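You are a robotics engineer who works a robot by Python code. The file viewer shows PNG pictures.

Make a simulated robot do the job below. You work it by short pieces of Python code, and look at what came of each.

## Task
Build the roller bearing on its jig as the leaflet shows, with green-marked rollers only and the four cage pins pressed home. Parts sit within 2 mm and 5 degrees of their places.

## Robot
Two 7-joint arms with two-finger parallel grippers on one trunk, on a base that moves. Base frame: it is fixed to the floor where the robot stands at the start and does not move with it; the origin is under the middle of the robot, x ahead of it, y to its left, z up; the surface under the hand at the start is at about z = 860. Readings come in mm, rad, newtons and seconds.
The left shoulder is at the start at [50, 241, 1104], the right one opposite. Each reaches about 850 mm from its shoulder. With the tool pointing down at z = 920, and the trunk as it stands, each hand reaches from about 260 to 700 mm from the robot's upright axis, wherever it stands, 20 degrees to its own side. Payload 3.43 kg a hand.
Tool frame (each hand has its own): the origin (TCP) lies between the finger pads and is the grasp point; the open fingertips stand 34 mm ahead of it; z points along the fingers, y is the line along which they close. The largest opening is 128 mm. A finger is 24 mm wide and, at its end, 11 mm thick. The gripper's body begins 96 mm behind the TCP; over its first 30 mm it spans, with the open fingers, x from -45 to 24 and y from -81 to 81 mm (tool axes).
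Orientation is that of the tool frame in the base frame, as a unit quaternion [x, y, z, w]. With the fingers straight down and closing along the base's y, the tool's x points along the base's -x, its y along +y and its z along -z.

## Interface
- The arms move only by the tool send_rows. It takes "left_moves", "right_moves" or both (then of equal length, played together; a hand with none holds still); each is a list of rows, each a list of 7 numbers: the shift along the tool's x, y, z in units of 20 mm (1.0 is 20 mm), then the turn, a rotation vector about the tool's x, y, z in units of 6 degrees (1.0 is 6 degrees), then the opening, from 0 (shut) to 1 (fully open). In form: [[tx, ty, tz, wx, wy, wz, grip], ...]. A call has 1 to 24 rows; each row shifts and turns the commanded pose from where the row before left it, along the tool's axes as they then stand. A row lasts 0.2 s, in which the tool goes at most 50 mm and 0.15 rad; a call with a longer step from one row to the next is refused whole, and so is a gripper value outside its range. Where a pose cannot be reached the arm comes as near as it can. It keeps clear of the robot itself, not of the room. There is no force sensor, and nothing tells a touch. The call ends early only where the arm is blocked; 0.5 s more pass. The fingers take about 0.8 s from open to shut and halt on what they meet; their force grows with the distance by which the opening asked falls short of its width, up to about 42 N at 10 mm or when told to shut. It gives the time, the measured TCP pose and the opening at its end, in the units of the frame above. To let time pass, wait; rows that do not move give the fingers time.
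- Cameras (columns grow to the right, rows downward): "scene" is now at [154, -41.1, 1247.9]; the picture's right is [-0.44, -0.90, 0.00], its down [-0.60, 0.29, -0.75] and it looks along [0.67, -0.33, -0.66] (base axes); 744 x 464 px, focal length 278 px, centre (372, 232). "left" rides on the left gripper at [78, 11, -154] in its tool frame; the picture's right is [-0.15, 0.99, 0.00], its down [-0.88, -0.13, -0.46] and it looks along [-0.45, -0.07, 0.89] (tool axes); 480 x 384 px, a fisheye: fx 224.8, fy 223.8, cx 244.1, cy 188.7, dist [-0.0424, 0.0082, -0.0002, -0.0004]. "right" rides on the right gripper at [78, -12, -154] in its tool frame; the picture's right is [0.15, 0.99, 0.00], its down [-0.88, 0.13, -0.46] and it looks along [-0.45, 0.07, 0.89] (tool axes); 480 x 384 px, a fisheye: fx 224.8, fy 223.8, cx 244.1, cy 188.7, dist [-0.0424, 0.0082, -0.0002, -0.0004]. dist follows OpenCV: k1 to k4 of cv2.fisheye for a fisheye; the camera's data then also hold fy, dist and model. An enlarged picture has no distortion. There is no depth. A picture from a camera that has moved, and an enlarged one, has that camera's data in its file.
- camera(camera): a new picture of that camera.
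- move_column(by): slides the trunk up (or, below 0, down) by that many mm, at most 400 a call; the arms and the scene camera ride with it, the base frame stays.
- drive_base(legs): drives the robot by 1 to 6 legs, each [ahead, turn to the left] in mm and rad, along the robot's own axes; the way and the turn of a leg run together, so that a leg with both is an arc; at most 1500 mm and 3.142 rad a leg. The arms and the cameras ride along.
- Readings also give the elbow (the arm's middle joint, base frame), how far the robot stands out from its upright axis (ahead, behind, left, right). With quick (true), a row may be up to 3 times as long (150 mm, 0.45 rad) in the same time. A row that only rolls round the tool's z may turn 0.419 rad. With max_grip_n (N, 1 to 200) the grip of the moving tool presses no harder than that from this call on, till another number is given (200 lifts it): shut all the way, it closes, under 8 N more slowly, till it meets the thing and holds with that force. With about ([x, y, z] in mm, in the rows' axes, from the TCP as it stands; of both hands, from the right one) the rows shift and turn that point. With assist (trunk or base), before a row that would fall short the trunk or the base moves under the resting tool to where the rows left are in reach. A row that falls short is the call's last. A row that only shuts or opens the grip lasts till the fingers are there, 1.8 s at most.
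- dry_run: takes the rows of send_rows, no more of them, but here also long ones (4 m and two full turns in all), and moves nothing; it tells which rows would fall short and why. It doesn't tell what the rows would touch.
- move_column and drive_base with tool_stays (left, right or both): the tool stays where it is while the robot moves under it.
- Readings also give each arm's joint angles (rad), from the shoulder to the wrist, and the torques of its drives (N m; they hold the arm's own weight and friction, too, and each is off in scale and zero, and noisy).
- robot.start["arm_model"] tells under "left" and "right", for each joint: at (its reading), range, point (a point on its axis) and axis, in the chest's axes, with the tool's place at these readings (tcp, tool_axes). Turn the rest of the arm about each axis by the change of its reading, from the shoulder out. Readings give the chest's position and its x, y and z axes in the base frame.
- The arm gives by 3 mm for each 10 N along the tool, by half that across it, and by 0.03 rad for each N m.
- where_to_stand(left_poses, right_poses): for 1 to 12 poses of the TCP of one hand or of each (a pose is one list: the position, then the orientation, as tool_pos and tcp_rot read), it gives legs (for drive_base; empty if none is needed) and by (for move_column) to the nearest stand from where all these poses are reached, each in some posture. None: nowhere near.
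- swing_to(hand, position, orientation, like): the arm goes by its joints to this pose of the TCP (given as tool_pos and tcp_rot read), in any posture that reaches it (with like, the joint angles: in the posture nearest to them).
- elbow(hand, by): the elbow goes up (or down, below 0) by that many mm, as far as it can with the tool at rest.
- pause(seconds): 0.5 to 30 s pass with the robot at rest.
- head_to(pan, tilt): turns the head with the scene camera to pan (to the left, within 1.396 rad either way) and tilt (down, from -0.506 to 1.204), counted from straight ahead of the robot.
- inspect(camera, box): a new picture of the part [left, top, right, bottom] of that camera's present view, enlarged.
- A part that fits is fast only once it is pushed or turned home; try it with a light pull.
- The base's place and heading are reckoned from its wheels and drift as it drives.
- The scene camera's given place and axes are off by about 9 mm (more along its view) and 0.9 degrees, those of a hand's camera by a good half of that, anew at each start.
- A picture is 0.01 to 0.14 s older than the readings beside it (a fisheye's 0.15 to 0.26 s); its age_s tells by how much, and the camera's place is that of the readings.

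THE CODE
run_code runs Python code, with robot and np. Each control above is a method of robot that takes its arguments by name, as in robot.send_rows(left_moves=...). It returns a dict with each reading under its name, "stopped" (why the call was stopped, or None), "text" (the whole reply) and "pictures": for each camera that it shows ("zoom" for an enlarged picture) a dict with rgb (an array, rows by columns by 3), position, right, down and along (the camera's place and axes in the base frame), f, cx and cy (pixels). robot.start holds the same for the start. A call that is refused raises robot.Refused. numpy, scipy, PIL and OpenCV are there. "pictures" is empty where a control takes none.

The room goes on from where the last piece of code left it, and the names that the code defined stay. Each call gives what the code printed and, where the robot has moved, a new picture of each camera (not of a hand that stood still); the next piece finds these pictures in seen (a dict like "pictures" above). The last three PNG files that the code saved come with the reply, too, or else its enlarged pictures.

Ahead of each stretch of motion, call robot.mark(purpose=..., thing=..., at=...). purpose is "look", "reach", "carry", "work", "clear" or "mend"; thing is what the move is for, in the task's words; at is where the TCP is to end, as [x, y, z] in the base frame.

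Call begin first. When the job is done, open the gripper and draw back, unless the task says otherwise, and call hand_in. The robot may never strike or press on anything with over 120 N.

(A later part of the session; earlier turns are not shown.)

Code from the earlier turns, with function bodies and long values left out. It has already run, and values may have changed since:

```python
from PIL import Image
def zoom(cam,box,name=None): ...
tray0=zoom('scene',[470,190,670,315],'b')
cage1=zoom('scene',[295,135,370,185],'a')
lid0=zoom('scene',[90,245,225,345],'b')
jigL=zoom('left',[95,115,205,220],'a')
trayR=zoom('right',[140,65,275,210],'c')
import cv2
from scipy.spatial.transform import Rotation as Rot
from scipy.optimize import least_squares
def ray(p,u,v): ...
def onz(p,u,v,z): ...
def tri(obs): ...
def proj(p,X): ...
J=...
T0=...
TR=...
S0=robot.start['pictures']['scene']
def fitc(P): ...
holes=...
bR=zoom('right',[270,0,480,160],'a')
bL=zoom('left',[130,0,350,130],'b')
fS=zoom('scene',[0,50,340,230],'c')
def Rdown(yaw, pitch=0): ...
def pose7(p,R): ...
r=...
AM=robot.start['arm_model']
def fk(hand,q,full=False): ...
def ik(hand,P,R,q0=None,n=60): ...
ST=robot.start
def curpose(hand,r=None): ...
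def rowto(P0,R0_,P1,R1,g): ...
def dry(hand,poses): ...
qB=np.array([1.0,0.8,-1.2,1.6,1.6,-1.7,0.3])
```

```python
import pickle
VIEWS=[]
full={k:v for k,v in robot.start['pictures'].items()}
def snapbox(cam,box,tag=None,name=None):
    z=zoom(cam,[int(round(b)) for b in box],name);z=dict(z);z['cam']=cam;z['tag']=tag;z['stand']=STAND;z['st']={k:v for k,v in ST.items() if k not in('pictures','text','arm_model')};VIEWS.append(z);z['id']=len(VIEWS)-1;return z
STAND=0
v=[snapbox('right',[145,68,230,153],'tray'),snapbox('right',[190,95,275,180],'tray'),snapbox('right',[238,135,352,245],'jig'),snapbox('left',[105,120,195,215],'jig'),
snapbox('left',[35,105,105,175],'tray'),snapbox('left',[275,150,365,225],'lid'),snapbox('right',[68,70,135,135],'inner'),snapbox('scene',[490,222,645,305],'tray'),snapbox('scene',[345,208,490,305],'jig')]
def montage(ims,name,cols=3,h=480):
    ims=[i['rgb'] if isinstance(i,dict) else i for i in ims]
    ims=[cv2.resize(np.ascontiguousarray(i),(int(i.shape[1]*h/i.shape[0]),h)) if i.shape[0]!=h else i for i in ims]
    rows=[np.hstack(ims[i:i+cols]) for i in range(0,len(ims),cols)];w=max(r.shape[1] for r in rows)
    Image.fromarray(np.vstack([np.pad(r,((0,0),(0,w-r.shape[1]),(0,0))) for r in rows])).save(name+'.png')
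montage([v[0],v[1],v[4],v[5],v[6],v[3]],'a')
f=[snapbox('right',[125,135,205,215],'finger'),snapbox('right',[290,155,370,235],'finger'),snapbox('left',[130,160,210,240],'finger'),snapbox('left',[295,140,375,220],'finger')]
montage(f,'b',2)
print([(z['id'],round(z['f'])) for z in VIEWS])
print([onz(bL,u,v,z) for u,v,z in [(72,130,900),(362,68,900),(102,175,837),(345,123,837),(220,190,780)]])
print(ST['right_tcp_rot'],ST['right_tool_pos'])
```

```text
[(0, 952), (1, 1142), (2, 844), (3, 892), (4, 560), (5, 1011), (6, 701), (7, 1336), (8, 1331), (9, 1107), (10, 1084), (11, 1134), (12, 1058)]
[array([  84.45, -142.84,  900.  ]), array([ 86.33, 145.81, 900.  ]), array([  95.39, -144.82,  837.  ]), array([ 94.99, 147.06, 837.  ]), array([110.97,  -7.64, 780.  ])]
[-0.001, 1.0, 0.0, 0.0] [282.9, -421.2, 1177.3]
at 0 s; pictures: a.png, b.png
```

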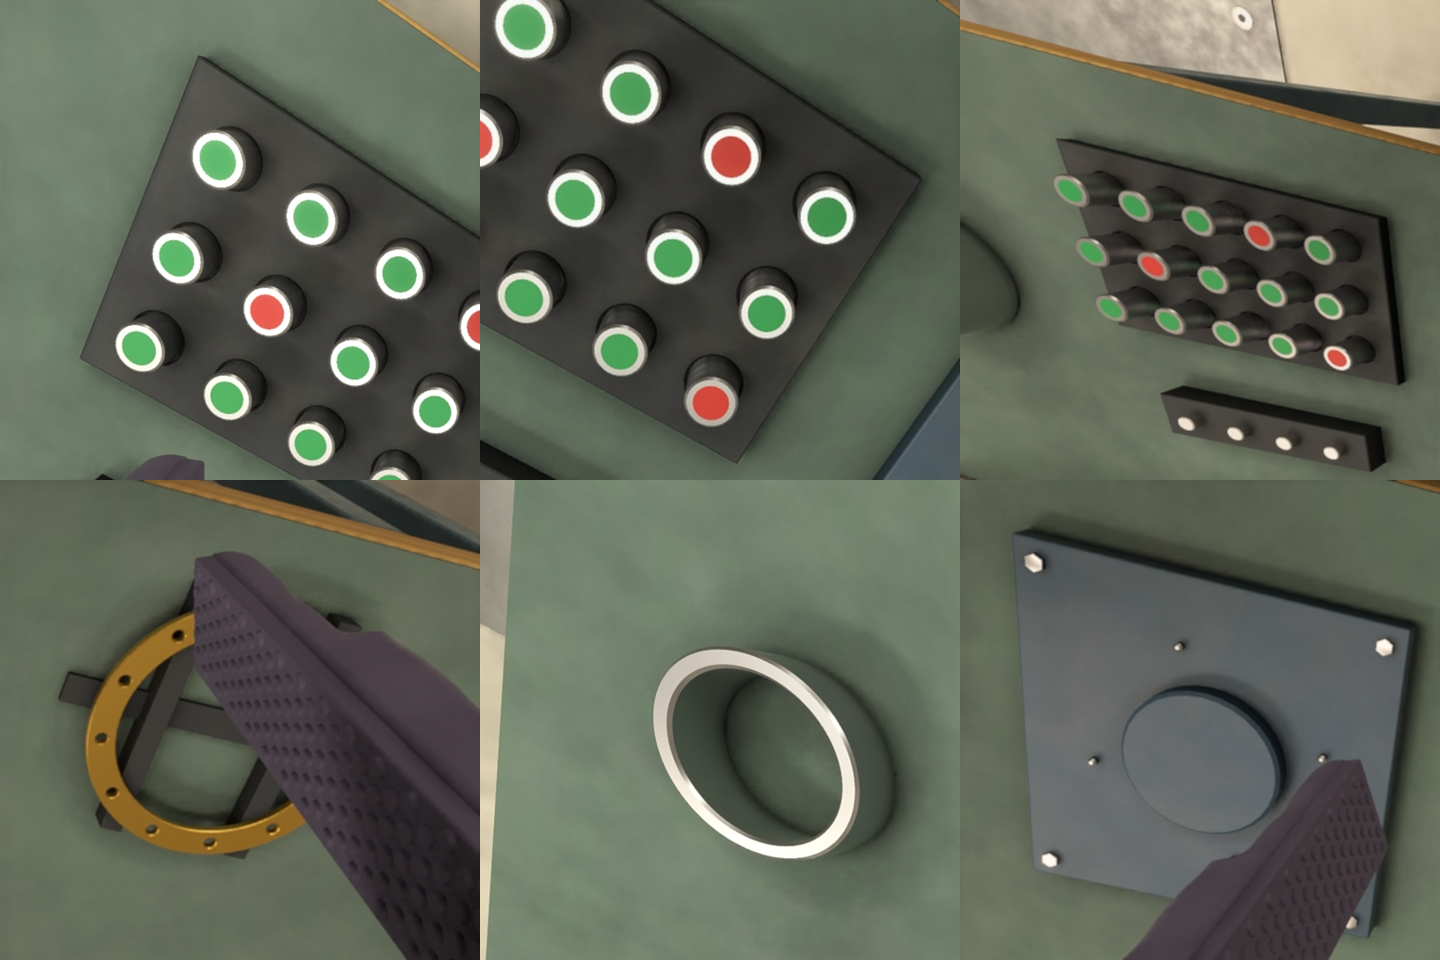

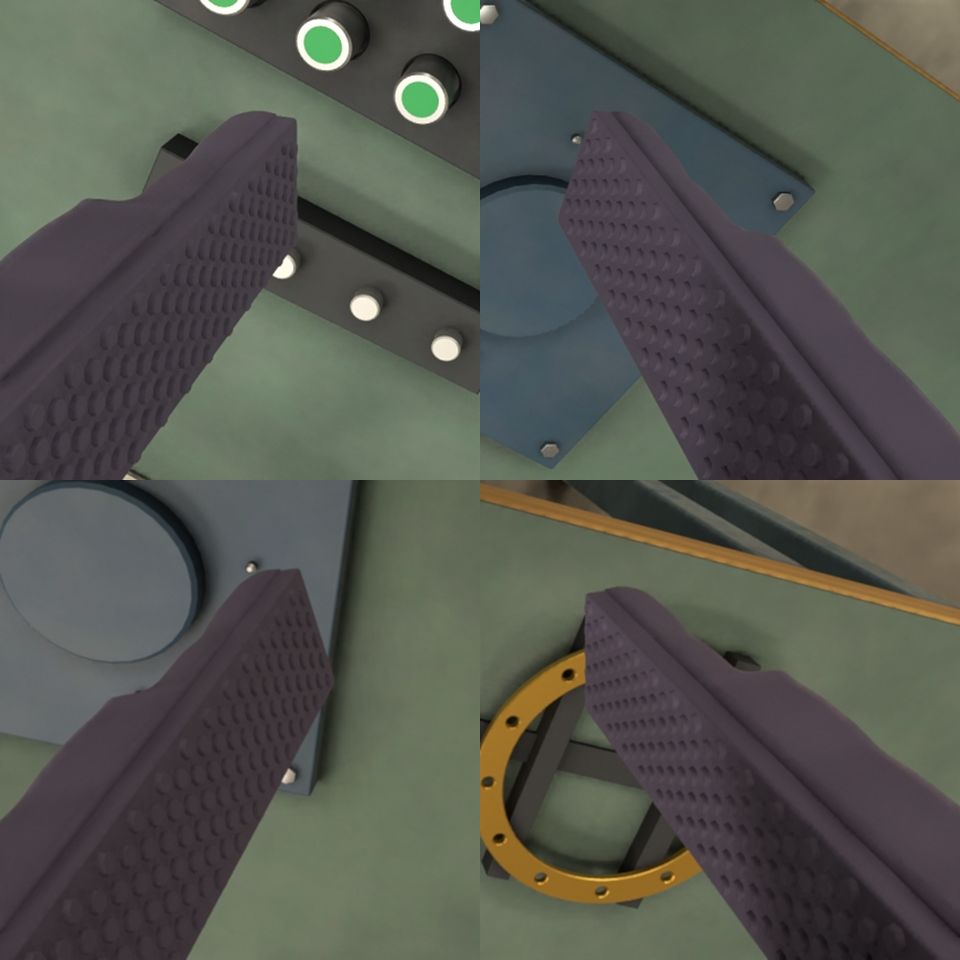

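```python
from scipy import ndimage as ndi
CAL={c:np.zeros(6) for c in('scene','left','right')}
def campose(z,d=None,n=None,s=None):
    R=np.array([z['right'],z['down'],z['along']],float).T;u_,_,v_=np.linalg.svd(R);R=u_@v_;P=np.array(z['position'],float)
    d=CAL[z['cam']] if d is None else d
    if n is not None:d=d+n
    P=P+R@d[:3];R=R@Rot.from_rotvec(d[3:]/1000).as_matrix()
    if s is not None:
        Q=Rot.from_rotvec([0,0,s[2]/1000]).as_matrix();c=np.array([400,-300,0.]);P=Q@(P-c)+c+[s[0],s[1],s[3]];R=Q@R
    return P,R
SC={};NU={}
def pkey(z): return (z['cam'],z['stand'])+tuple(np.round(z['position'],1))+tuple(np.round(z['right'],3))
def cz(z,nu=False):
    P,R=campose(z,None,NU.get(pkey(z)) if nu else None,SC.get(z['stand']));o=dict(z);o.update(position=P,right=R[:,0],down=R[:,1],along=R[:,2]);return o
def disks(z):
    im=z['rgb'].astype(float);r,g,b=im[...,0],im[...,1],im[...,2];out=[]
    for col,sc in(('g',(g-np.maximum(r,b))/(g+1)),('r',(r-np.maximum(g,b))/(r+1)*0.7)):
        sc=ndi.gaussian_filter(sc,0.8);m=(sc>0.23)&(im.max(2)>70);lab,n=ndi.label(ndi.binary_opening(m,iterations=2))
        for i in range(1,n+1):
            mm=ndi.binary_fill_holes(lab==i);ys,xs=np.nonzero(mm)
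            if len(xs)<80 or len(xs)>40000 or xs.min()<2 or ys.min()<2 or xs.max()>im.shape[1]-3 or ys.max()>im.shape[0]-3:continue
            C=np.cov(xs,ys);fill=len(xs)/(4*np.pi*np.sqrt(max(np.linalg.det(C),1e-6)))
            if fill<0.985:continue
            out.append((col,xs.mean()+.5,ys.mean()+.5,len(xs),2*np.sqrt(np.linalg.eigvalsh(C)[::-1])))
    return out
LM={}
for i,(a,b) in enumerate(zip(T0,TR)): LM['r%d'%i]=tri([(tray0,*a),(trayR,*b)])[0]
for k,o in J.items(): LM[k]=tri(o)[0]
OBS=[]
def add_disks(z,names=None,tol=14):
    n=0
    for col,u,v_,A,ax in disks(z):
        X=onz(cz(z),u,v_,LM['r7'][2]);ks=names or [k for k in LM if k[0]=='r'];d=[np.linalg.norm((LM[k]-X)[:2]) for k in ks]
        if min(d)<tol: OBS.append((z['id'],ks[int(np.argmin(d))],u,v_,0.5));n+=1
    return n
print([add_disks(VIEWS[i],tol=20) for i in (0,1,4,7)])
montage([VIEWS[2],VIEWS[3]],'a',2,960);montage([VIEWS[8]],'b',1,928)
```

```text
[10, 10, 15, 15]
at 0 s; pictures: a.png, b.png
```

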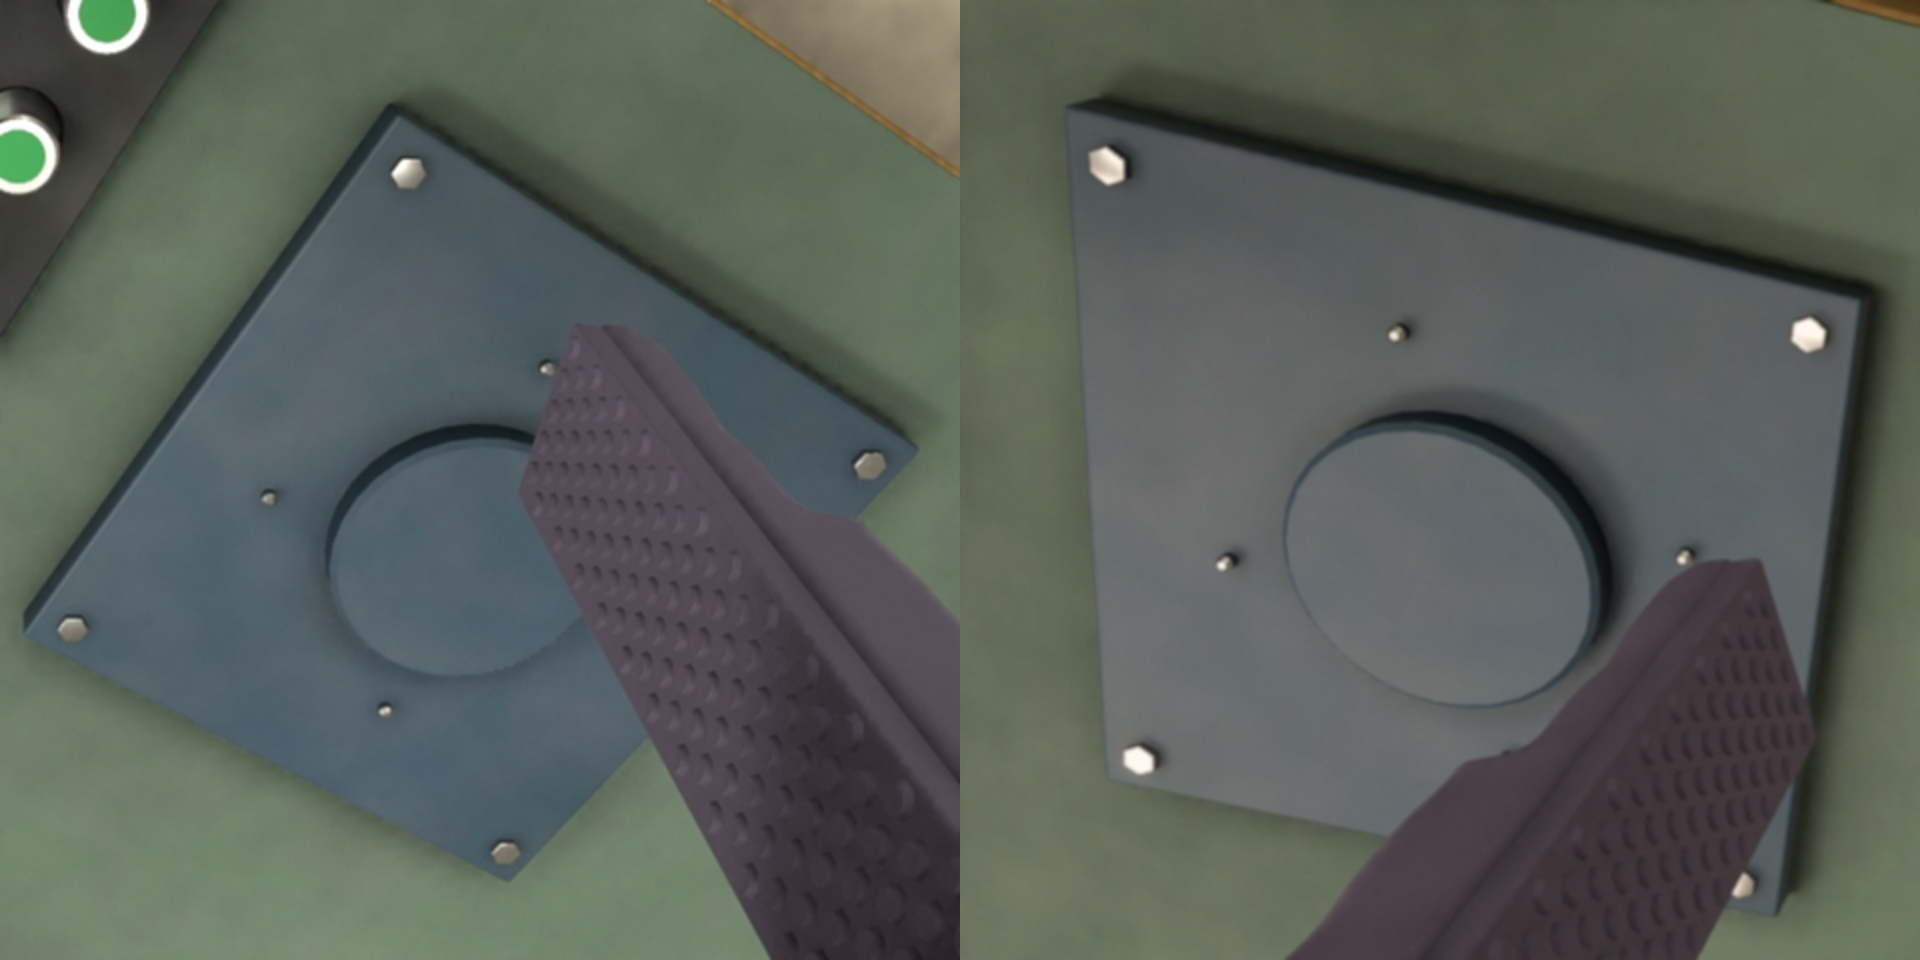

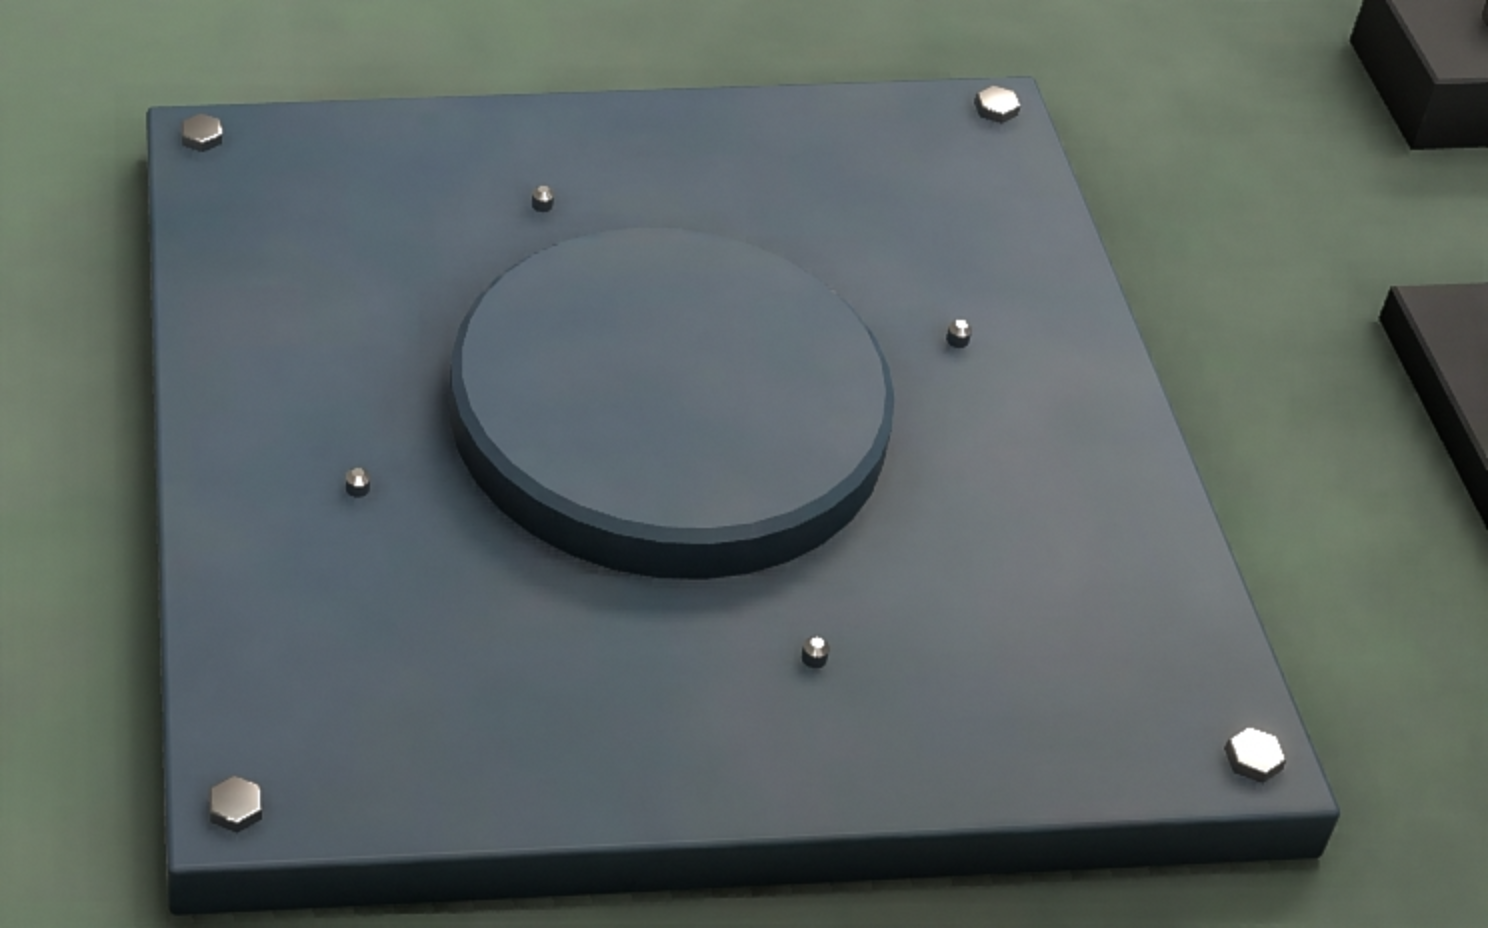

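```python
def addobs(i,d,sc=1,off=(0,0),sig=1.0):
    for k,(u,v_) in d.items(): OBS.append((i,k,(u-off[0])/sc,(v_-off[1])/sc,sig))
addobs(2,dict(NR=(408,173),NL=(870,465),FR=(73,629),FL=(506,853),pn=(546,369),pr=(268,498),pf=(384,711),cNR=(399,116),cNL=(918,450),cFR=(25,632),cFL=(509,881)),2)
addobs(3,dict(NR=(1107,165),NL=(1808,335),FR=(1139,760),pn=(1396,335),pr=(1223,564),pl=(1684,558),cNR=(1066,107),cNL=(1862,299),cFR=(1110,778),cFL=(1775,914)),2,(960,0))
addobs(8,dict(FL=(202,128),FR=(998,100),NL=(235,799),NR=(1256,749),pf=(543,190),pr=(961,324),pl=(358,472),pn=(817,642),cFL=(148,108),cFR=(1033,76),cNL=(171,870),cNR=(1339,812)),2)
FOBS=[(9,1,-1,297,119),(9,-1,-1,296,242),(10,1,1,114,111),(10,-1,1,79,217),(11,1,-1,300,89),(11,-1,-1,334,206),(12,1,1,106,114),(12,-1,1,106,226)]
JG=dict(x=452.,y=-264.,th=-22.7,z=872.,b=89.,bz=3.,c=100.,p=65.,pz=5.,pa=15.,fw=12.,fz=34.,fy=0.,rz=894.)
def jigpts(g):
    o={};Q=Rot.from_euler('z',g['th'],degrees=True).as_matrix();C=np.array([g['x'],g['y'],g['z']])
    for k,(a,b) in dict(FL=(1,1),FR=(1,-1),NL=(-1,1),NR=(-1,-1)).items():
        o[k]=C+Q@[a*g['b'],b*g['b'],g['bz']];o['c'+k]=C+Q@[a*g['c'],b*g['c'],0]
    for i,k in enumerate(('pf','pl','pn','pr')):
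        a=np.radians(g['pa']+90*i);o[k]=C+Q@[g['p']*np.cos(a),g['p']*np.sin(a),g['pz']]
    return o
def toolpose(z):
    # tool pose from the nominal camera pose (finer than the 3-digit quaternion)
    R=np.array([z['right'],z['down'],z['along']],float).T;u_,_,v_=np.linalg.svd(R);R=u_@v_
    Rc,pc=MOUNT[z['cam']];Rt=R@Rc.T
    return np.array(z['st'][z['cam']+'_tool_pos'],float),Rt
def nomR(s):
    a=np.radians(27.15);b=np.radians(8.45)*s
    R=np.array([[0,1,0],[-np.cos(a),0,-np.sin(a)],[-np.sin(a),0,np.cos(a)]]).T
    return Rot.from_rotvec([0,0,b]).as_matrix()@R
MOUNT={'left':(nomR(1),np.array([78,11.5,-154.5])),'right':(nomR(-1),np.array([78,-11.5,-154.5]))}
for h,i in(('right',0),('left',3)):
    z=VIEWS[i];P,R=toolpose(z);print(h,R.round(4).tolist(),R.T@(z['position']-P))
def BA(ref=0,verbose=True,skip=()):
    obs=[o for o in OBS if o[0] not in skip]
    jk=list(JG);jn=set(jigpts(JG));free=sorted({o[1] for o in obs}-jn)
    stands=sorted({VIEWS[o[0]]['stand'] for o in obs}-{ref});keys=sorted({pkey(VIEWS[o[0]]) for o in obs})
    cams=list(CAL);byv={}
    for o in obs: byv.setdefault(o[0],[]).append(o)
    x0=np.r_[np.concatenate([CAL[c] for c in cams]),[JG[k] for k in jk],np.concatenate([LM[k] for k in free]),np.concatenate([SC.get(s,np.zeros(4)) for s in stands]+[[]]),np.concatenate([NU.get(k,np.zeros(6)) for k in keys])]
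    def un(x):
        i=18;cal={c:x[6*j:6*j+6] for j,c in enumerate(cams)};g=dict(zip(jk,x[i:i+len(jk)]));i+=len(jk)
        lm={k:x[i+3*j:i+3*j+3] for j,k in enumerate(free)};i+=3*len(free);sc={s:x[i+4*j:i+4*j+4] for j,s in enumerate(stands)};i+=4*len(stands)
        nu={k:x[i+6*j:i+6*j+6] for j,k in enumerate(keys)};lm.update(jigpts(g));return cal,g,lm,sc,nu
    def res(x,rep=False):
        cal,g,lm,sc,nu=un(x);r=[];cache={}
        for i,os_ in byv.items():
            z=VIEWS[i];k=pkey(z)
            if k not in cache:cache[k]=campose(z,cal[z['cam']],nu[k],sc.get(z['stand']))
            P,R=cache[k];c=(np.array([lm[o[1]] for o in os_])-P)@R
            e=(np.c_[z['cx']+z['f']*c[:,0]/c[:,2],z['cy']+z['f']*c[:,1]/c[:,2]]-np.array([o[2:4] for o in os_]))
            if rep:print(i,z['cam'],z['tag'],len(e),'rms %.2f max %.2f'%(np.sqrt((e**2).mean()),abs(e).max()),end=' | ')
            r.append((e/np.array([o[4] for o in os_])[:,None]).ravel())
        for i,sx,sy,u,v_ in FOBS:
            z=VIEWS[i];Rc,pc=MOUNT[z['cam']];d=cal[z['cam']];P=pc+Rc@d[:3];R=Rc@Rot.from_rotvec(d[3:]/1000).as_matrix()
            c=(np.array([sx*g['fw'],sy*(z['st'][z['cam']+'_opening']/2+g['fy']),g['fz']])-P)@R
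            e=np.array([z['cx']+z['f']*c[0]/c[2]-u,z['cy']+z['f']*c[1]/c[2]-v_]);r.append(e/3)
            if rep:print('f',e,end=' ')
        for c in cams:r.append(cal[c]/([6,6,8,10,10,10] if c=='scene' else [3,3,4,6,6,6]))
        for k in keys:r.append(nu[k]/[.4,.4,.4,1.2,1.2,1.2])
        for s in stands:r.append(sc[s]/[15,15,30,.3])
        r.append([(g['fz']-34)/1.5,(g['fw']-12)/2,g['fy']/1.]+[(lm[k][2]-g['rz'])/.15 for k in free if k[0]=='r'])
        return np.concatenate(r)
    s=least_squares(res,x0,loss='soft_l1',f_scale=2,max_nfev=25)
    cal,g,lm,sc,nu=un(s.x);CAL.update(cal);JG.update(g);LM.update(lm);SC.clear();SC.update(sc);NU.update(nu)
    sd=np.sqrt(np.diag(np.linalg.inv(s.jac.T@s.jac)));cs,gs,_,_,_=un(sd)
    if verbose:
        res(s.x,True);print()
    for c in cams:print(c,cal[c],'+-',cs[c])
    print({k:'%.2f±%.2f'%(g[k],gs[k]) for k in jk},sc)
BA()
```

```text
right [[-1.0, 0.0012, 0.0003], [0.0012, 1.0, -0.0], [-0.0003, -0.0, -1.0]] [  77.33  -12.3  -154.93]
left [[-1.0, 0.001, -0.0009], [0.001, 1.0, 0.0], [0.0009, 0.0, -1.0]] [  78.45   10.93 -154.83]
0 right tray 10 rms 0.13 max 0.27 | 1 right tray 10 rms 0.06 max 0.12 | 4 left tray 15 rms 0.12 max 0.25 | 7 scene tray 15 rms 0.08 max 0.17 | 2 right jig 11 rms 0.62 max 1.34 | 3 left jig 10 rms 0.42 max 0.87 | 8 scene jig 12 rms 0.41 max 0.84 | f [-0.18  0.25] f [ 0.83 -0.58] f [-0.42 -0.62] f [-0.52  2.13] f [-1.01  0.27] f [ 0.46 -4.68] f [ 0.31 -0.01] f [0.28 2.09] 
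scene [ -6.67   1.22  -1.71 -12.     6.74  -2.92] +- [1.04 1.6  2.06 1.95 2.4  1.96]
left [-1.6  -1.76 -0.31  1.83 -2.54  0.94] +- [0.52 0.82 2.22 2.39 2.01 1.94]
right [ 0.42 -0.78  2.79 -4.19 12.35 -2.27] +- [0.7  0.87 2.21 2.75 2.9  2.38]
{'x': '447.06±1.19', 'y': '-259.47±0.76', 'th': '-22.76±0.13', 'z': '871.27±2.28', 'b': '88.08±0.25', 'bz': '3.30±0.32', 'c': '99.38±0.27', 'p': '64.10±0.24', 'pz': '4.65±0.34', 'pa': '14.97±0.16', 'fw': '11.52±0.26', 'fz': '33.40±1.41', 'fy': '0.53±0.72', 'rz': '892.00±2.20'} {}
at 0 s; pictures: none, as the robot has not moved
```

```python
robot.mark(purpose="reach",thing="cage",at=[790,-245,910])
r=robot.drive_base(legs=[[170,0]]);ST=r;STAND=1;print(r['text'])
```

```text
clock: 1.3
left_tool_pos: [546.2, -1.7, 1178.2]
left_tcp_rot: [-0.001, 1.0, 0.0, -0.002]
left_opening: 128.1
left_joint angles: [2.176, 0.119, -1.328, 1.293, 2.115, -1.991, 1.37]
left_joint torques: [11.68, 0.66, 4.91, -2.87, 0.16, 0.01, -0.05]
left_elbow: [472.5, 260.3, 1286.1]
right_tool_pos: [457.9, -421.7, 1176.9]
right_tcp_rot: [-0.001, 1.0, -0.001, -0.003]
right_opening: 127.8
right_joint angles: [0.229, 2.133, 0.367, 1.719, 2.279, -2.011, 0.354]
right_joint torques: [3.35, 10.04, 4.63, -3.96, 0.09, -0.17, 0.03]
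right_elbow: [201.6, -500.4, 1274.1]
trunk travel left (down, up): [-275.0, 126.0]
robot x, y, heading: [172.8, -1.7, 0.003]
stands out: [421.0, 280.0, 325.0, 570.0]
chest position: [173.7, -0.0, 1103.9]
chest axes: [[1.0, 0.0019, -0.0025], [-0.0019, 1.0, 0.0], [0.0025, 0.0, 1.0]]
head pan, tilt: [-0.456, 0.726]
at 1 s; pictures: scene, right, left
```

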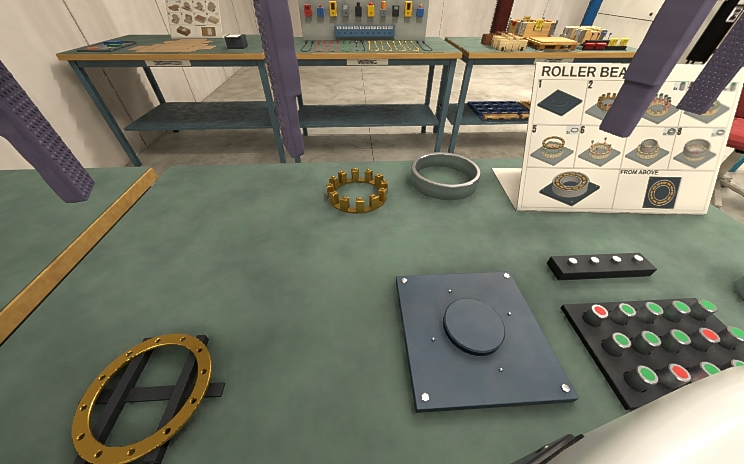

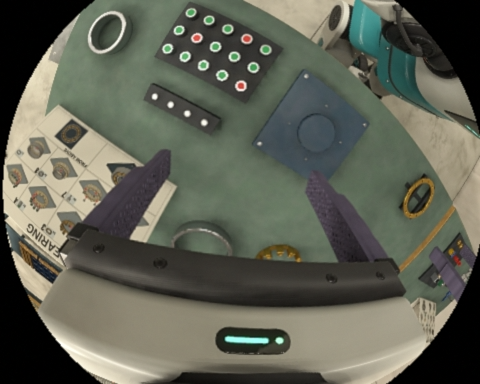

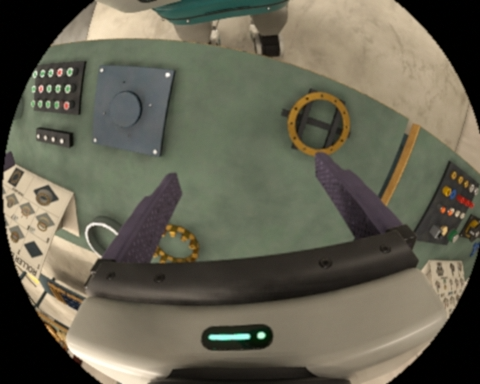

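```python
r=robot.camera(camera='scene');print(r['text'],r['pictures']['scene']['position'],seen['scene']['position'])
w=[snapbox('scene',[315,160,400,218],'cage'),snapbox('scene',[388,262,585,415],'jig'),snapbox('scene',[575,290,744,395],'tray'),snapbox('right',[155,0,290,105],'tray'),snapbox('right',[250,62,375,190],'jig'),snapbox('left',[88,58,182,160],'jig'),snapbox('left',[25,55,92,120],'tray'),snapbox('left',[280,85,360,165],'lid'),snapbox('left',[140,205,220,285],'cage'),snapbox('right',[240,215,320,295],'cage'),snapbox('scene',[402,145,492,205],'outer')]
print([z['id'] for z in w])
print([add_disks(w[i]) for i in (2,3,6)])
montage([w[0]],'a',1,928)
montage([w[4],w[5],w[7],w[8],w[9],w[3]],'b',3)
l8=zoom('scene',[640,80,740,175]);montage([l8,w[1]],'c',2)
```

```text
taken [ 327.7  -41.  1247.4] [ 327.7  -41.  1247.4]
[13, 14, 15, 16, 17, 18, 19, 20, 21, 22, 23]
[11, 15, 15]
at 1 s; pictures: a.png, b.png, c.png
```

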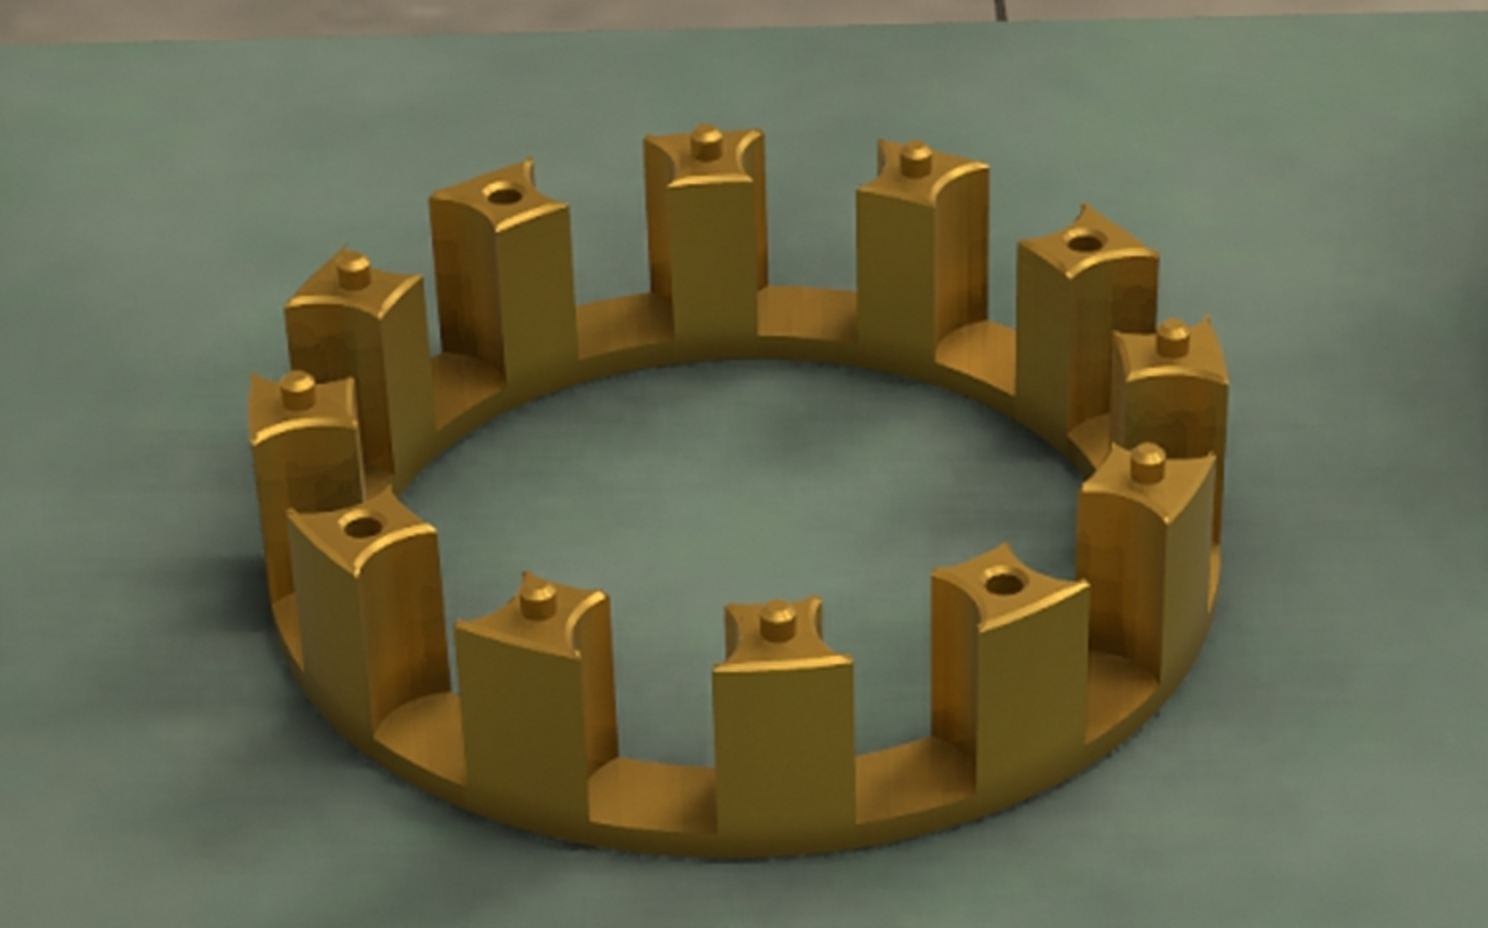

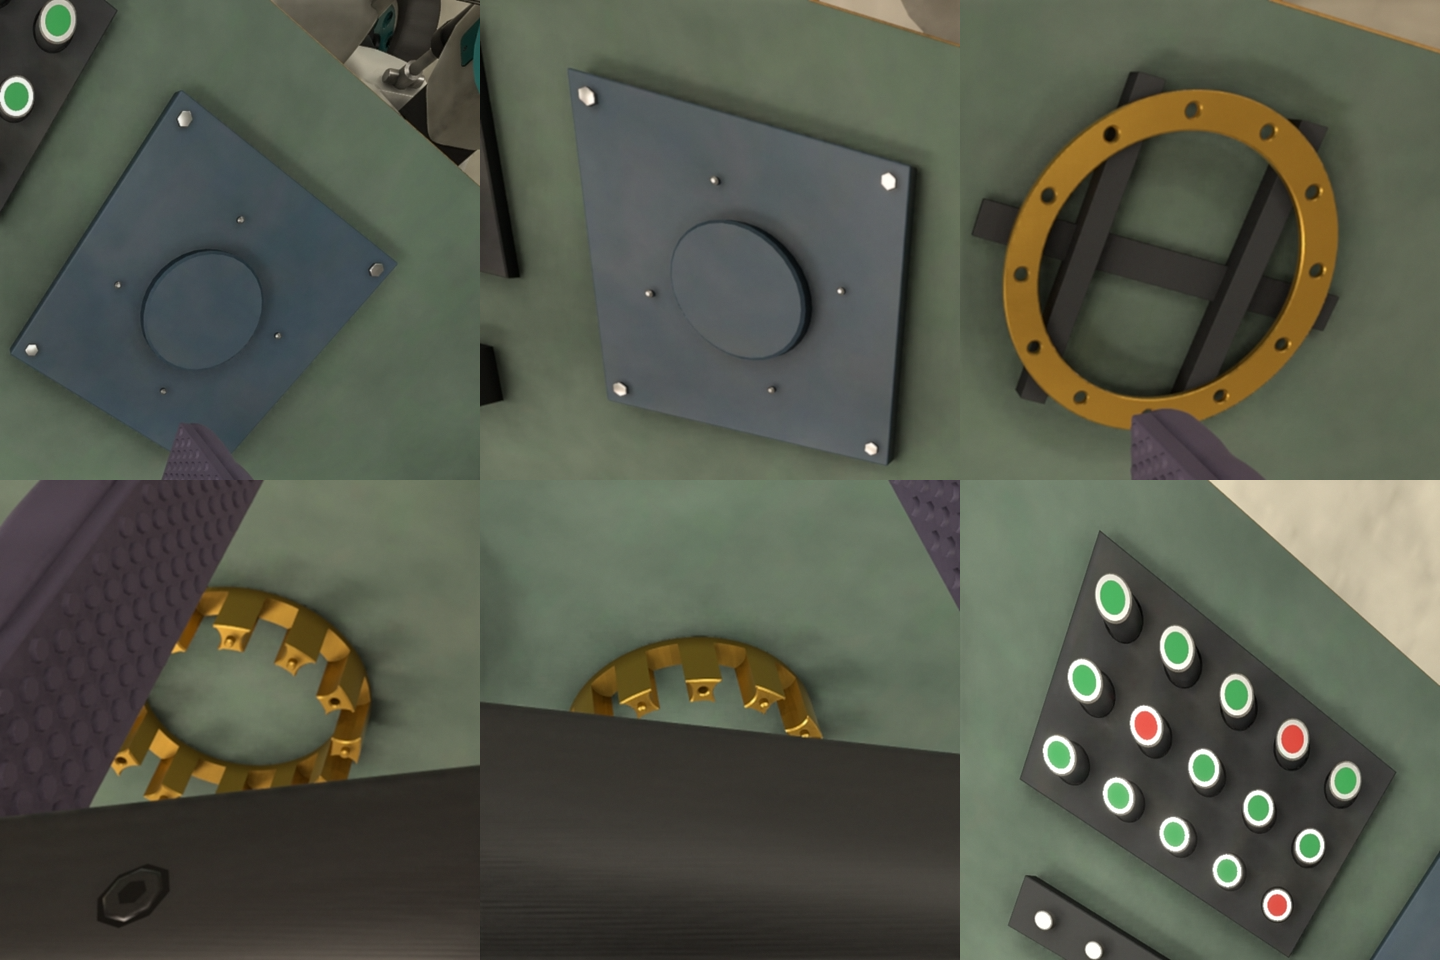

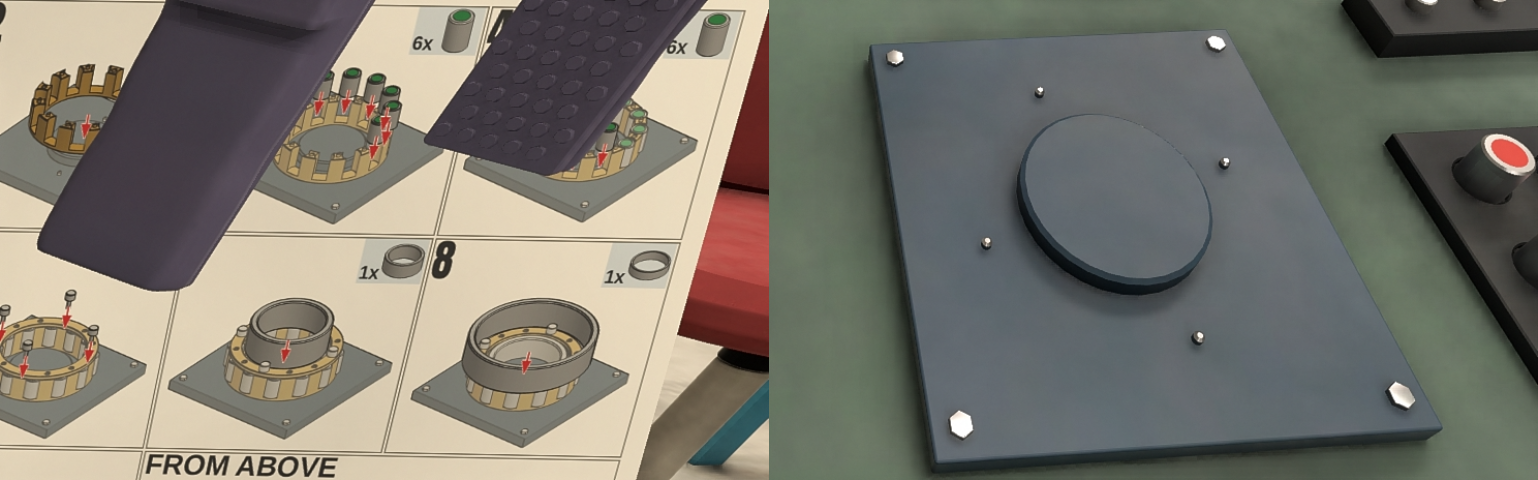

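```python
addobs(17,dict(NR=(184.5,119),NL=(377,270),FR=(31.5,350),pn=(240,219),pr=(117.5,285),pf=(163,392),pl=(278,336),cNL=(398,264),cFR=(10,351)),1)
addobs(18,dict(NR=(586,95.5),NL=(888,181),FR=(620,389),FL=(870.5,449),pn=(714,180.5),pr=(648,293.5),pf=(770.5,390),pl=(839.5,291),cNR=(568,68),cNL=(910,167),cFL=(887,464)),1,(480,0))
addobs(14,dict(FL=(895.5,56.5),FR=(1216.5,42.5),NL=(960.5,423.5),NR=(1402,394),pf=(1040,89),pr=(1226,160),pl=(987,240),pn=(1199,335),cFL=(870,44.5),cFR=(1226,29.5),cNL=(932,463),cNR=(1442,429)),480/464,(769,0))
addobs(13,dict(k0=(503,192),k1=(353,257),k2=(297,377),k3=(362,523),k4=(538,586),k5=(778,607),k6=(1004,580),k7=(1148,450),k8=(1173,325),k9=(1085,239),k10=(916,146),k11=(706,130)),2)
addobs(21,dict(k5=(231,643),k4=(292,667),k3=(335,702),k2=(346,751),k10=(120,763)),1,(0,480),1.5)
addobs(22,dict(k7=(641,710),k6=(703,690),k5=(764,707),k4=(803,736)),1,(480,480),1.5)
def reg(z,cam,stand,st,tag):
    z=dict(z);z.update(cam=cam,stand=stand,st=st,tag=tag);VIEWS.append(z);z['id']=len(VIEWS)-1;return z
c1=reg(cage1,'scene',0,VIEWS[0]['st'],'cage');l1=reg(lid0,'scene',0,VIEWS[0]['st'],'lid')
addobs(c1['id'],dict(k0=(255,97),k1=(176,123),k2=(142,174),k3=(168,236),k4=(248,259),k5=(364,267),k6=(479,260),k7=(556,203),k8=(576,151),k9=(542,116),k10=(461,76),k11=(359,69)),1,sig=1.2)
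for k in range(12):
    a=np.radians(10+30*k);LM['k%d'%k]=np.array([850+64*np.cos(a),-255+64*np.sin(a),890.])
    a=np.radians(-7+30*k);LM['l%d'%k]=np.array([560+64*np.cos(a),155+64*np.sin(a),876.])
addobs(l1['id'],{'l%d'%((-i)%12):h for i,h in enumerate(holes)},1)
lidL=[(1193,110),(1268,131),(1314,192),(1317,270),(1283,344),(1221,396),(1080.5,397),(1034.5,346),(1021.5,274),(1049,194.5),(1111,133)]
for u,v_ in lidL:
    X=onz(cz(VIEWS[20]),u-960,v_,876);k=min((k for k in LM if k[0]=='l'),key=lambda k:np.linalg.norm(LM[k]-X));OBS.append((20,k,u-960,v_,1.))
for u,v_ in [(178,635),(125,680),(101,737),(112,792),(152,829),(210,842),(273,829)]:
    X=onz(cz(VIEWS[5]),u,v_-480,876);k=min((k for k in LM if k[0]=='l'),key=lambda k:np.linalg.norm(LM[k]-X));OBS.append((5,k,u,v_-480,1.))
BA(ref=1)
def ring12(pre):
    P=np.array([LM['%s%d'%(pre,k)] for k in range(12)]);c,r,e=fitc(P);a=np.degrees(np.unwrap(np.arctan2(P[:,1]-c[1],P[:,0]-c[0])))-30*np.arange(12)
    print(pre,c,r,a.mean(),a.std(),P[:,2]);return c,a.mean()
cageC,cageA=ring12('k');ring12('l')
```

```text
0 right tray 10 rms 0.12 max 0.32 | 1 right tray 10 rms 0.11 max 0.22 | 4 left tray 15 rms 0.20 max 0.56 | 7 scene tray 15 rms 0.11 max 0.22 | 2 right jig 11 rms 0.61 max 1.04 | 3 left jig 10 rms 0.44 max 1.02 | 8 scene jig 12 rms 0.52 max 0.97 | 15 scene tray 11 rms 0.17 max 0.31 | 16 right tray 15 rms 0.14 max 0.35 | 19 left tray 15 rms 0.17 max 0.33 | 17 right jig 9 rms 0.85 max 2.60 | 18 left jig 11 rms 0.49 max 1.36 | 14 scene jig 12 rms 0.76 max 2.56 | 13 scene cage 12 rms 1.79 max 6.19 | 21 left cage 5 rms 13.80 max 35.83 | 22 right cage 4 rms 0.66 max 1.59 | 24 scene cage 12 rms 0.93 max 3.77 | 25 scene lid 12 rms 0.21 max 0.49 | 20 left lid 11 rms 0.31 max 0.79 | 5 left lid 7 rms 0.51 max 0.97 | f [-0.25  0.29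] f [ 0.98 -0.52] f [-0.33 -1.29] f [-0.4   1.54] f [-1.04  1.45] f [ 0.74 -3.51] f [ 0.07 -0.46] f [0.41 1.84] 
scene [ -9.14  -0.67   1.03 -12.73   8.22  -2.4 ] +- [0.91 1.44 2.17 1.5  1.91 1.64]
left [-1.17 -1.73 -0.41  2.49 -4.61  2.94] +- [0.47 0.78 2.2  2.09 1.72 1.69]
right [ 0.61 -1.06  2.62 -5.82 11.33 -1.46] +- [0.56 0.76 2.2  1.83 2.15 2.05]
{'x': '454.25±1.07', 'y': '-259.05±0.61', 'th': '-22.83±0.12', 'z': '869.77±2.13', 'b': '88.27±0.19', 'bz': '3.54±0.27', 'c': '99.69±0.21', 'p': '64.22±0.17', 'pz': '4.73±0.28', 'pa': '15.01±0.12', 'fw': '11.54±0.25', 'fz': '33.45±1.41', 'fy': '0.59±0.73', 'rz': '890.88±2.10'} {0: array([ 5.42,  0.81,  1.25, -0.26])}
k [ 849.34 -249.94] 62.76378745615844 9.204890250346553 4.752326181231187 [890.22 892.73 894.1  889.7  892.87 893.69 889.8  893.48 894.29 890.53 906.43 892.17]
l [565.18 158.  ] 64.53441888290901 -7.937561214069508 0.22222990517117402 [874.15 874.05 874.38 874.1  873.79 874.33 873.97 874.65 874.95 874.45 874.95 874.26]
at 1 s; pictures: none, as the robot has not moved
```

```python
OBS=[(o[0],'k9')+o[2:] if (o[0]==21 and o[1]=='k10') else o for o in OBS]
LM['k10']=np.array([850+64*np.cos(np.radians(310)),-250+64*np.sin(np.radians(310)),894.])
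BA(ref=1,verbose=False);cageC,cageA=ring12('k')
z=cz(VIEWS[13]);zt=np.mean([LM['k%d'%k][2] for k in(0,3,6,9)])
for nm,(u,v_) in dict(o5a=(714,672),o5b=(853,666),o5m=(783,671),i11a=(669,186),i11b=(752,182),o4a=(459,628),o4b=(579,659),o6a=(980,631),o6b=(1088,588),i0a=(498,231),i0b=(569,207)).items():
    X=onz(z,u/2,v_/2,zt-0.5);print(nm,X,np.linalg.norm(X[:2]-cageC),np.degrees(np.arctan2(*(X[:2]-cageC)[::-1])))
def zat(z,u,v_,C,rad,near=True):
    o,d=ray(z,u,v_);a=d[:2]@d[:2];b=2*d[:2]@(o[:2]-C);c=(o[:2]-C)@(o[:2]-C)-rad**2;t=(-b+(-1 if near else 1)*np.sqrt(b*b-4*a*c))/(2*a);return o+t*d
for rad in(71.5,72,72.5):print(rad,zat(z,740/2,859/2,cageC,rad)[2],zat(z,690/2,831/2,cageC,rad)[2],zat(z,783/2,671/2,cageC,rad)[2])
for rad in(56,56.5,57):print(rad,zat(z,760/2,359/2,cageC,rad,False)[2],zat(z,780/2,336/2,cageC,rad,False)[2],zat(z,710/2,184/2,cageC,rad,False)[2])
z=cz(VIEWS[8]);o,d=ray(z,171/2,913/2);C=LM['cNL'];t=(C[:2]-o[:2])@d[:2]/(d[:2]@d[:2]);print('jig bottom',o+t*d)
C=np.array([JG['x'],JG['y']])
print('boss',fitc([onz(z,u/2,v_/2,JG['z']+10) for u,v_ in[(452,372),(893,400),(690,543)]]),np.linalg.norm(onz(z,690/2,578/2,JG['z'])[:2]-C))
rb=np.linalg.norm(onz(z,690/2,578/2,JG['z'])[:2]-C);print(zat(z,690/2,543/2,C,rb))
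```

```text
scene [ -9.08  -0.35   0.83 -12.3    7.82  -2.75] +- [0.91 1.43 2.12 1.51 1.91 1.63]
left [-1.23 -1.58 -0.36  3.19 -4.33  2.77] +- [0.47 0.78 2.2  2.12 1.71 1.68]
right [ 0.58 -1.08  2.59 -5.92 11.49 -1.81] +- [0.56 0.76 2.2  1.83 2.14 2.04]
{'x': '454.20±1.06', 'y': '-258.97±0.61', 'th': '-22.81±0.12', 'z': '869.69±2.13', 'b': '88.29±0.19', 'bz': '3.54±0.28', 'c': '99.71±0.21', 'p': '64.23±0.17', 'pz': '4.73±0.28', 'pa': '15.01±0.12', 'fw': '11.54±0.25', 'fz': '33.45±1.41', 'fy': '0.59±0.73', 'rz': '890.79±2.10'} {0: array([ 5.44,  0.82,  1.22, -0.25])}
k [ 851.78 -252.05] 65.08610401019303 10.637769990431336 1.1167626446979035 [888.96 891.5  893.9  889.65 892.81 893.64 889.64 893.33 893.43 889.61 892.17 890.95]
o5a [ 783.59 -219.58  888.97] 75.53002015705378 154.53589037213533
o5b [ 776.72 -237.07  888.97] 76.54103612079605 168.71242532622813
o5m [ 779.78 -228.06  888.97] 75.89683459705226 161.5771557270347
i11a [ 903.21 -264.58  888.97] 52.929988173304764 -13.69028838450748
i11b [ 898.76 -276.76  888.97] 53.0812213624029 -27.745063214590488
o4a [ 807.86 -192.27  888.97] 74.18652871896033 126.30806567492345
o4b [ 794.19 -204.29  888.97] 74.81882133839053 140.336194776951
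o6a [ 776.51 -256.12  888.97] 75.3791865270158 -176.90192988594836
o6b [ 779.12 -274.08  888.97] 75.92714910531501 -163.13431469012292
i0a [ 902.14 -235.54  888.97] 52.997594899942065 18.152522715134282
i0b [ 904.05 -248.09  888.97] 52.416281171822625 4.327318213564333
71.5 853.430813795614 858.3924755885364 885.7255910409183
72 853.8308659887921 858.7900799347609 886.0942304441863
72.5 854.2309176947804 859.1876423501601 886.4628470374735
56 854.8848786032682 859.3624114184169 886.9971398087818
56.5 854.5671988414813 859.0463179751132 886.7063533810411
57 854.2495375524328 858.7302759691142 886.4155697381295
jig bottom [ 401.36 -127.35  859.84]
boss (array([ 456.77, -258.88]), np.float64(42.486049201051046), array([ 0., -0.,  0.])) 40.02334575615637
[ 419.26 -239.44  879.42]
at 1 s; pictures: none, as the robot has not moved
```

```python
cageC=np.array([845.5,-249.5]);cageA=10.4
def u2(a): return np.array([np.cos(np.radians(a)),np.sin(np.radians(a))])
def chest(r=None):
    r=r or ST;return np.array(r['chest position'],float),np.array(r['chest axes'],float).T
def ikw(hand,P,R,q0,C=None):
    c,A=C or chest();return ik(hand,A.T@(np.array(P,float)-c),A.T@R,q0)
Ph=np.r_[cageC+64.2*u2(cageA+180),990];Rh=Rdown(cageA-90)
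qh,e,mg,el=ikw('right',Ph,Rh,np.array([1.67,0.41,-1.62,0.81,1.65,-1.63,1.8]));print(Ph,qh,e,mg,el)
q0=np.array(ST['right_joint angles']);c,A=chest()
for t in np.linspace(0,1,11):
    p,R,pts,_=fk('right',q0+(qh-q0)*t,True);print(round(t,1),c+A@p,R[:,2],c+A@pts[3])
print(robot.swing_to.__doc__)
z=cz(VIEWS[13]);S1=dict(seen['scene'],cam='scene',stand=1);S1c=cz(S1)
a=onz(S1c,517,210,859);print('leaflet foot',a,onz(S1c,707,213,859));print(tri([(S1c,535,63),(cz(dict(S0,cam='scene',stand=0)),476,49)]))
```

```text
[ 782.35 -261.09  990.  ] [ 1.87  0.45 -1.77  0.85  1.82 -1.7   1.78] 1.757785650632539e-13 0.3118489163762128 [ 326.18 -358.11   80.84]
0.0 [ 458.46 -420.99 1177.61] [-0.  0. -1.] [ 204.39 -499.58 1274.89]
0.1 [ 469.37 -462.83 1145.84] [ 0.06  0.2  -0.98] [ 196.65 -526.23 1223.88]
0.2 [ 489.96 -487.04 1101.67] [ 0.1   0.37 -0.92] [ 205.87 -543.54 1172.18]
0.3 [ 521.48 -489.62 1052.78] [ 0.11  0.5  -0.86] [ 231.19 -550.86 1125.67]
0.4 [ 561.42 -470.47 1007.16] [ 0.08  0.59 -0.8 ] [ 269.79 -548.02 1089.62]
0.5 [ 604.79 -433.7   970.75] [ 0.02  0.64 -0.77] [ 317.23 -535.27 1067.96]
0.6 [ 646.55 -386.84  946.38] [-0.05  0.62 -0.78] [ 368.06 -513.31 1062.82]
0.7 [ 683.96 -339.06  934.55] [-0.11  0.55 -0.83] [ 416.56 -483.17 1074.38]
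0.8 [ 717.52 -299.03  935.67] [-0.14  0.42 -0.9 ] [ 457.44 -446.16 1100.84]
0.9 [ 749.79 -272.58  952.27] [-0.1   0.23 -0.97] [ 486.44 -403.76 1138.85]
1.0 [ 782.36 -261.09  990.  ] [ 0. -0. -1.] [ 500.76 -357.49 1183.93]
None
leaflet foot [ 634.67 -554.03  859.  ] [ 438.78 -936.79  859.  ]
(array([ 755.06, -601.51, 1125.62]), [0.5, 0.5])
at 1 s; pictures: none, as the robot has not moved
```

```python
for P1,yaw in [((760,-265,1040),-80),((740,-275,1050),-70),((700,-300,1070),-60)]:
    qh,e,mg,el=ikw('right',P1,Rdown(yaw),np.array([1.67,0.41,-1.62,0.81,1.65,-1.63,1.8]));print(P1,qh,round(e,1),round(mg,2),el)
    for t in np.linspace(0.2,0.9,8):
        p,R,pts,_=fk('right',q0+(qh-q0)*t,True);p=c+A@p
        tips=np.array([p+R@[0,s*70,34] for s in(-1,1)]+[p+R@[x_,s*81,-96] for s in(-1,1) for x_ in(-45,90)])
        e0=np.array([635,-554,859.]);e1=np.array([755,-601,1126.]);dd=(e1-e0)/np.linalg.norm(e1-e0)
        dl=min(np.linalg.norm(np.cross(t_-e0,dd)) for t_ in tips)
        print('   ',round(t,1),p,'minz',round(tips[:,2].min()),'leaflet',round(dl))
```

```text
(760, -265, 1040) [ 2.    0.49 -1.84  0.93  1.91 -1.75  1.82] 0.0 0.26 [ 309.55 -369.1   112.94]
    0.2 [ 484.21 -482.32 1105.94] minz 1048 leaflet 245
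    0.3 [ 514.31 -482.47 1061.64] minz 1000 leaflet 193
    0.4 [ 553.27 -461.79 1022.25] minz 963 leaflet 137
    0.5 [ 595.66 -424.71  993.08] minz 939 leaflet 119
    0.6 [ 636.17 -378.72  976.13] minz 930 leaflet 114
    0.7 [ 671.91 -332.79  971.14] minz 932 leaflet 138
    0.8 [ 703.22 -295.34  978.01] minz 945 leaflet 183
    0.9 [ 732.26 -272.2   999.11] minz 964 leaflet 232
(740, -275, 1050) [ 2.05  0.56 -1.86  1.05  1.93 -1.75  1.68] 0.0 0.25 [ 294.19 -389.98  121.31]
    0.2 [ 479.98 -478.73 1108.47] minz 1052 leaflet 248
    0.3 [ 507.92 -478.22 1066.94] minz 1006 leaflet 208
    0.4 [ 544.65 -458.17 1030.68] minz 970 leaflet 158
    0.5 [ 584.94 -422.87 1004.46] minz 948 leaflet 139
    0.6 [ 623.61 -379.31  989.86] minz 939 leaflet 120
    0.7 [ 657.74 -335.9   986.33] minz 942 leaflet 138
    0.8 [ 687.41 -300.67  993.4 ] minz 955 leaflet 177
    0.9 [ 714.51 -279.58 1012.95] minz 978 leaflet 220
(700, -300, 1070) [ 2.16  0.7  -1.9   1.24  1.97 -1.78  1.55] 0.0 0.23 [ 261.   -426.05  133.37]
    0.2 [ 471.68 -474.04 1113.48] minz 1058 leaflet 256
    0.3 [ 495.28 -473.2  1076.37] minz 1016 leaflet 227
    0.4 [ 527.62 -454.97 1044.92] minz 983 leaflet 189
    0.5 [ 563.74 -423.43 1023.21] minz 964 leaflet 160
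    0.6 [ 598.76 -384.88 1012.31] minz 957 leaflet 138
    0.7 [ 629.71 -346.8  1011.34] minz 962 leaflet 146
    0.8 [ 656.18 -316.51 1019.42] minz 976 leaflet 174
    0.9 [ 679.42 -299.86 1037.66] minz 1000 leaflet 209
at 1 s; pictures: none, as the robot has not moved
```

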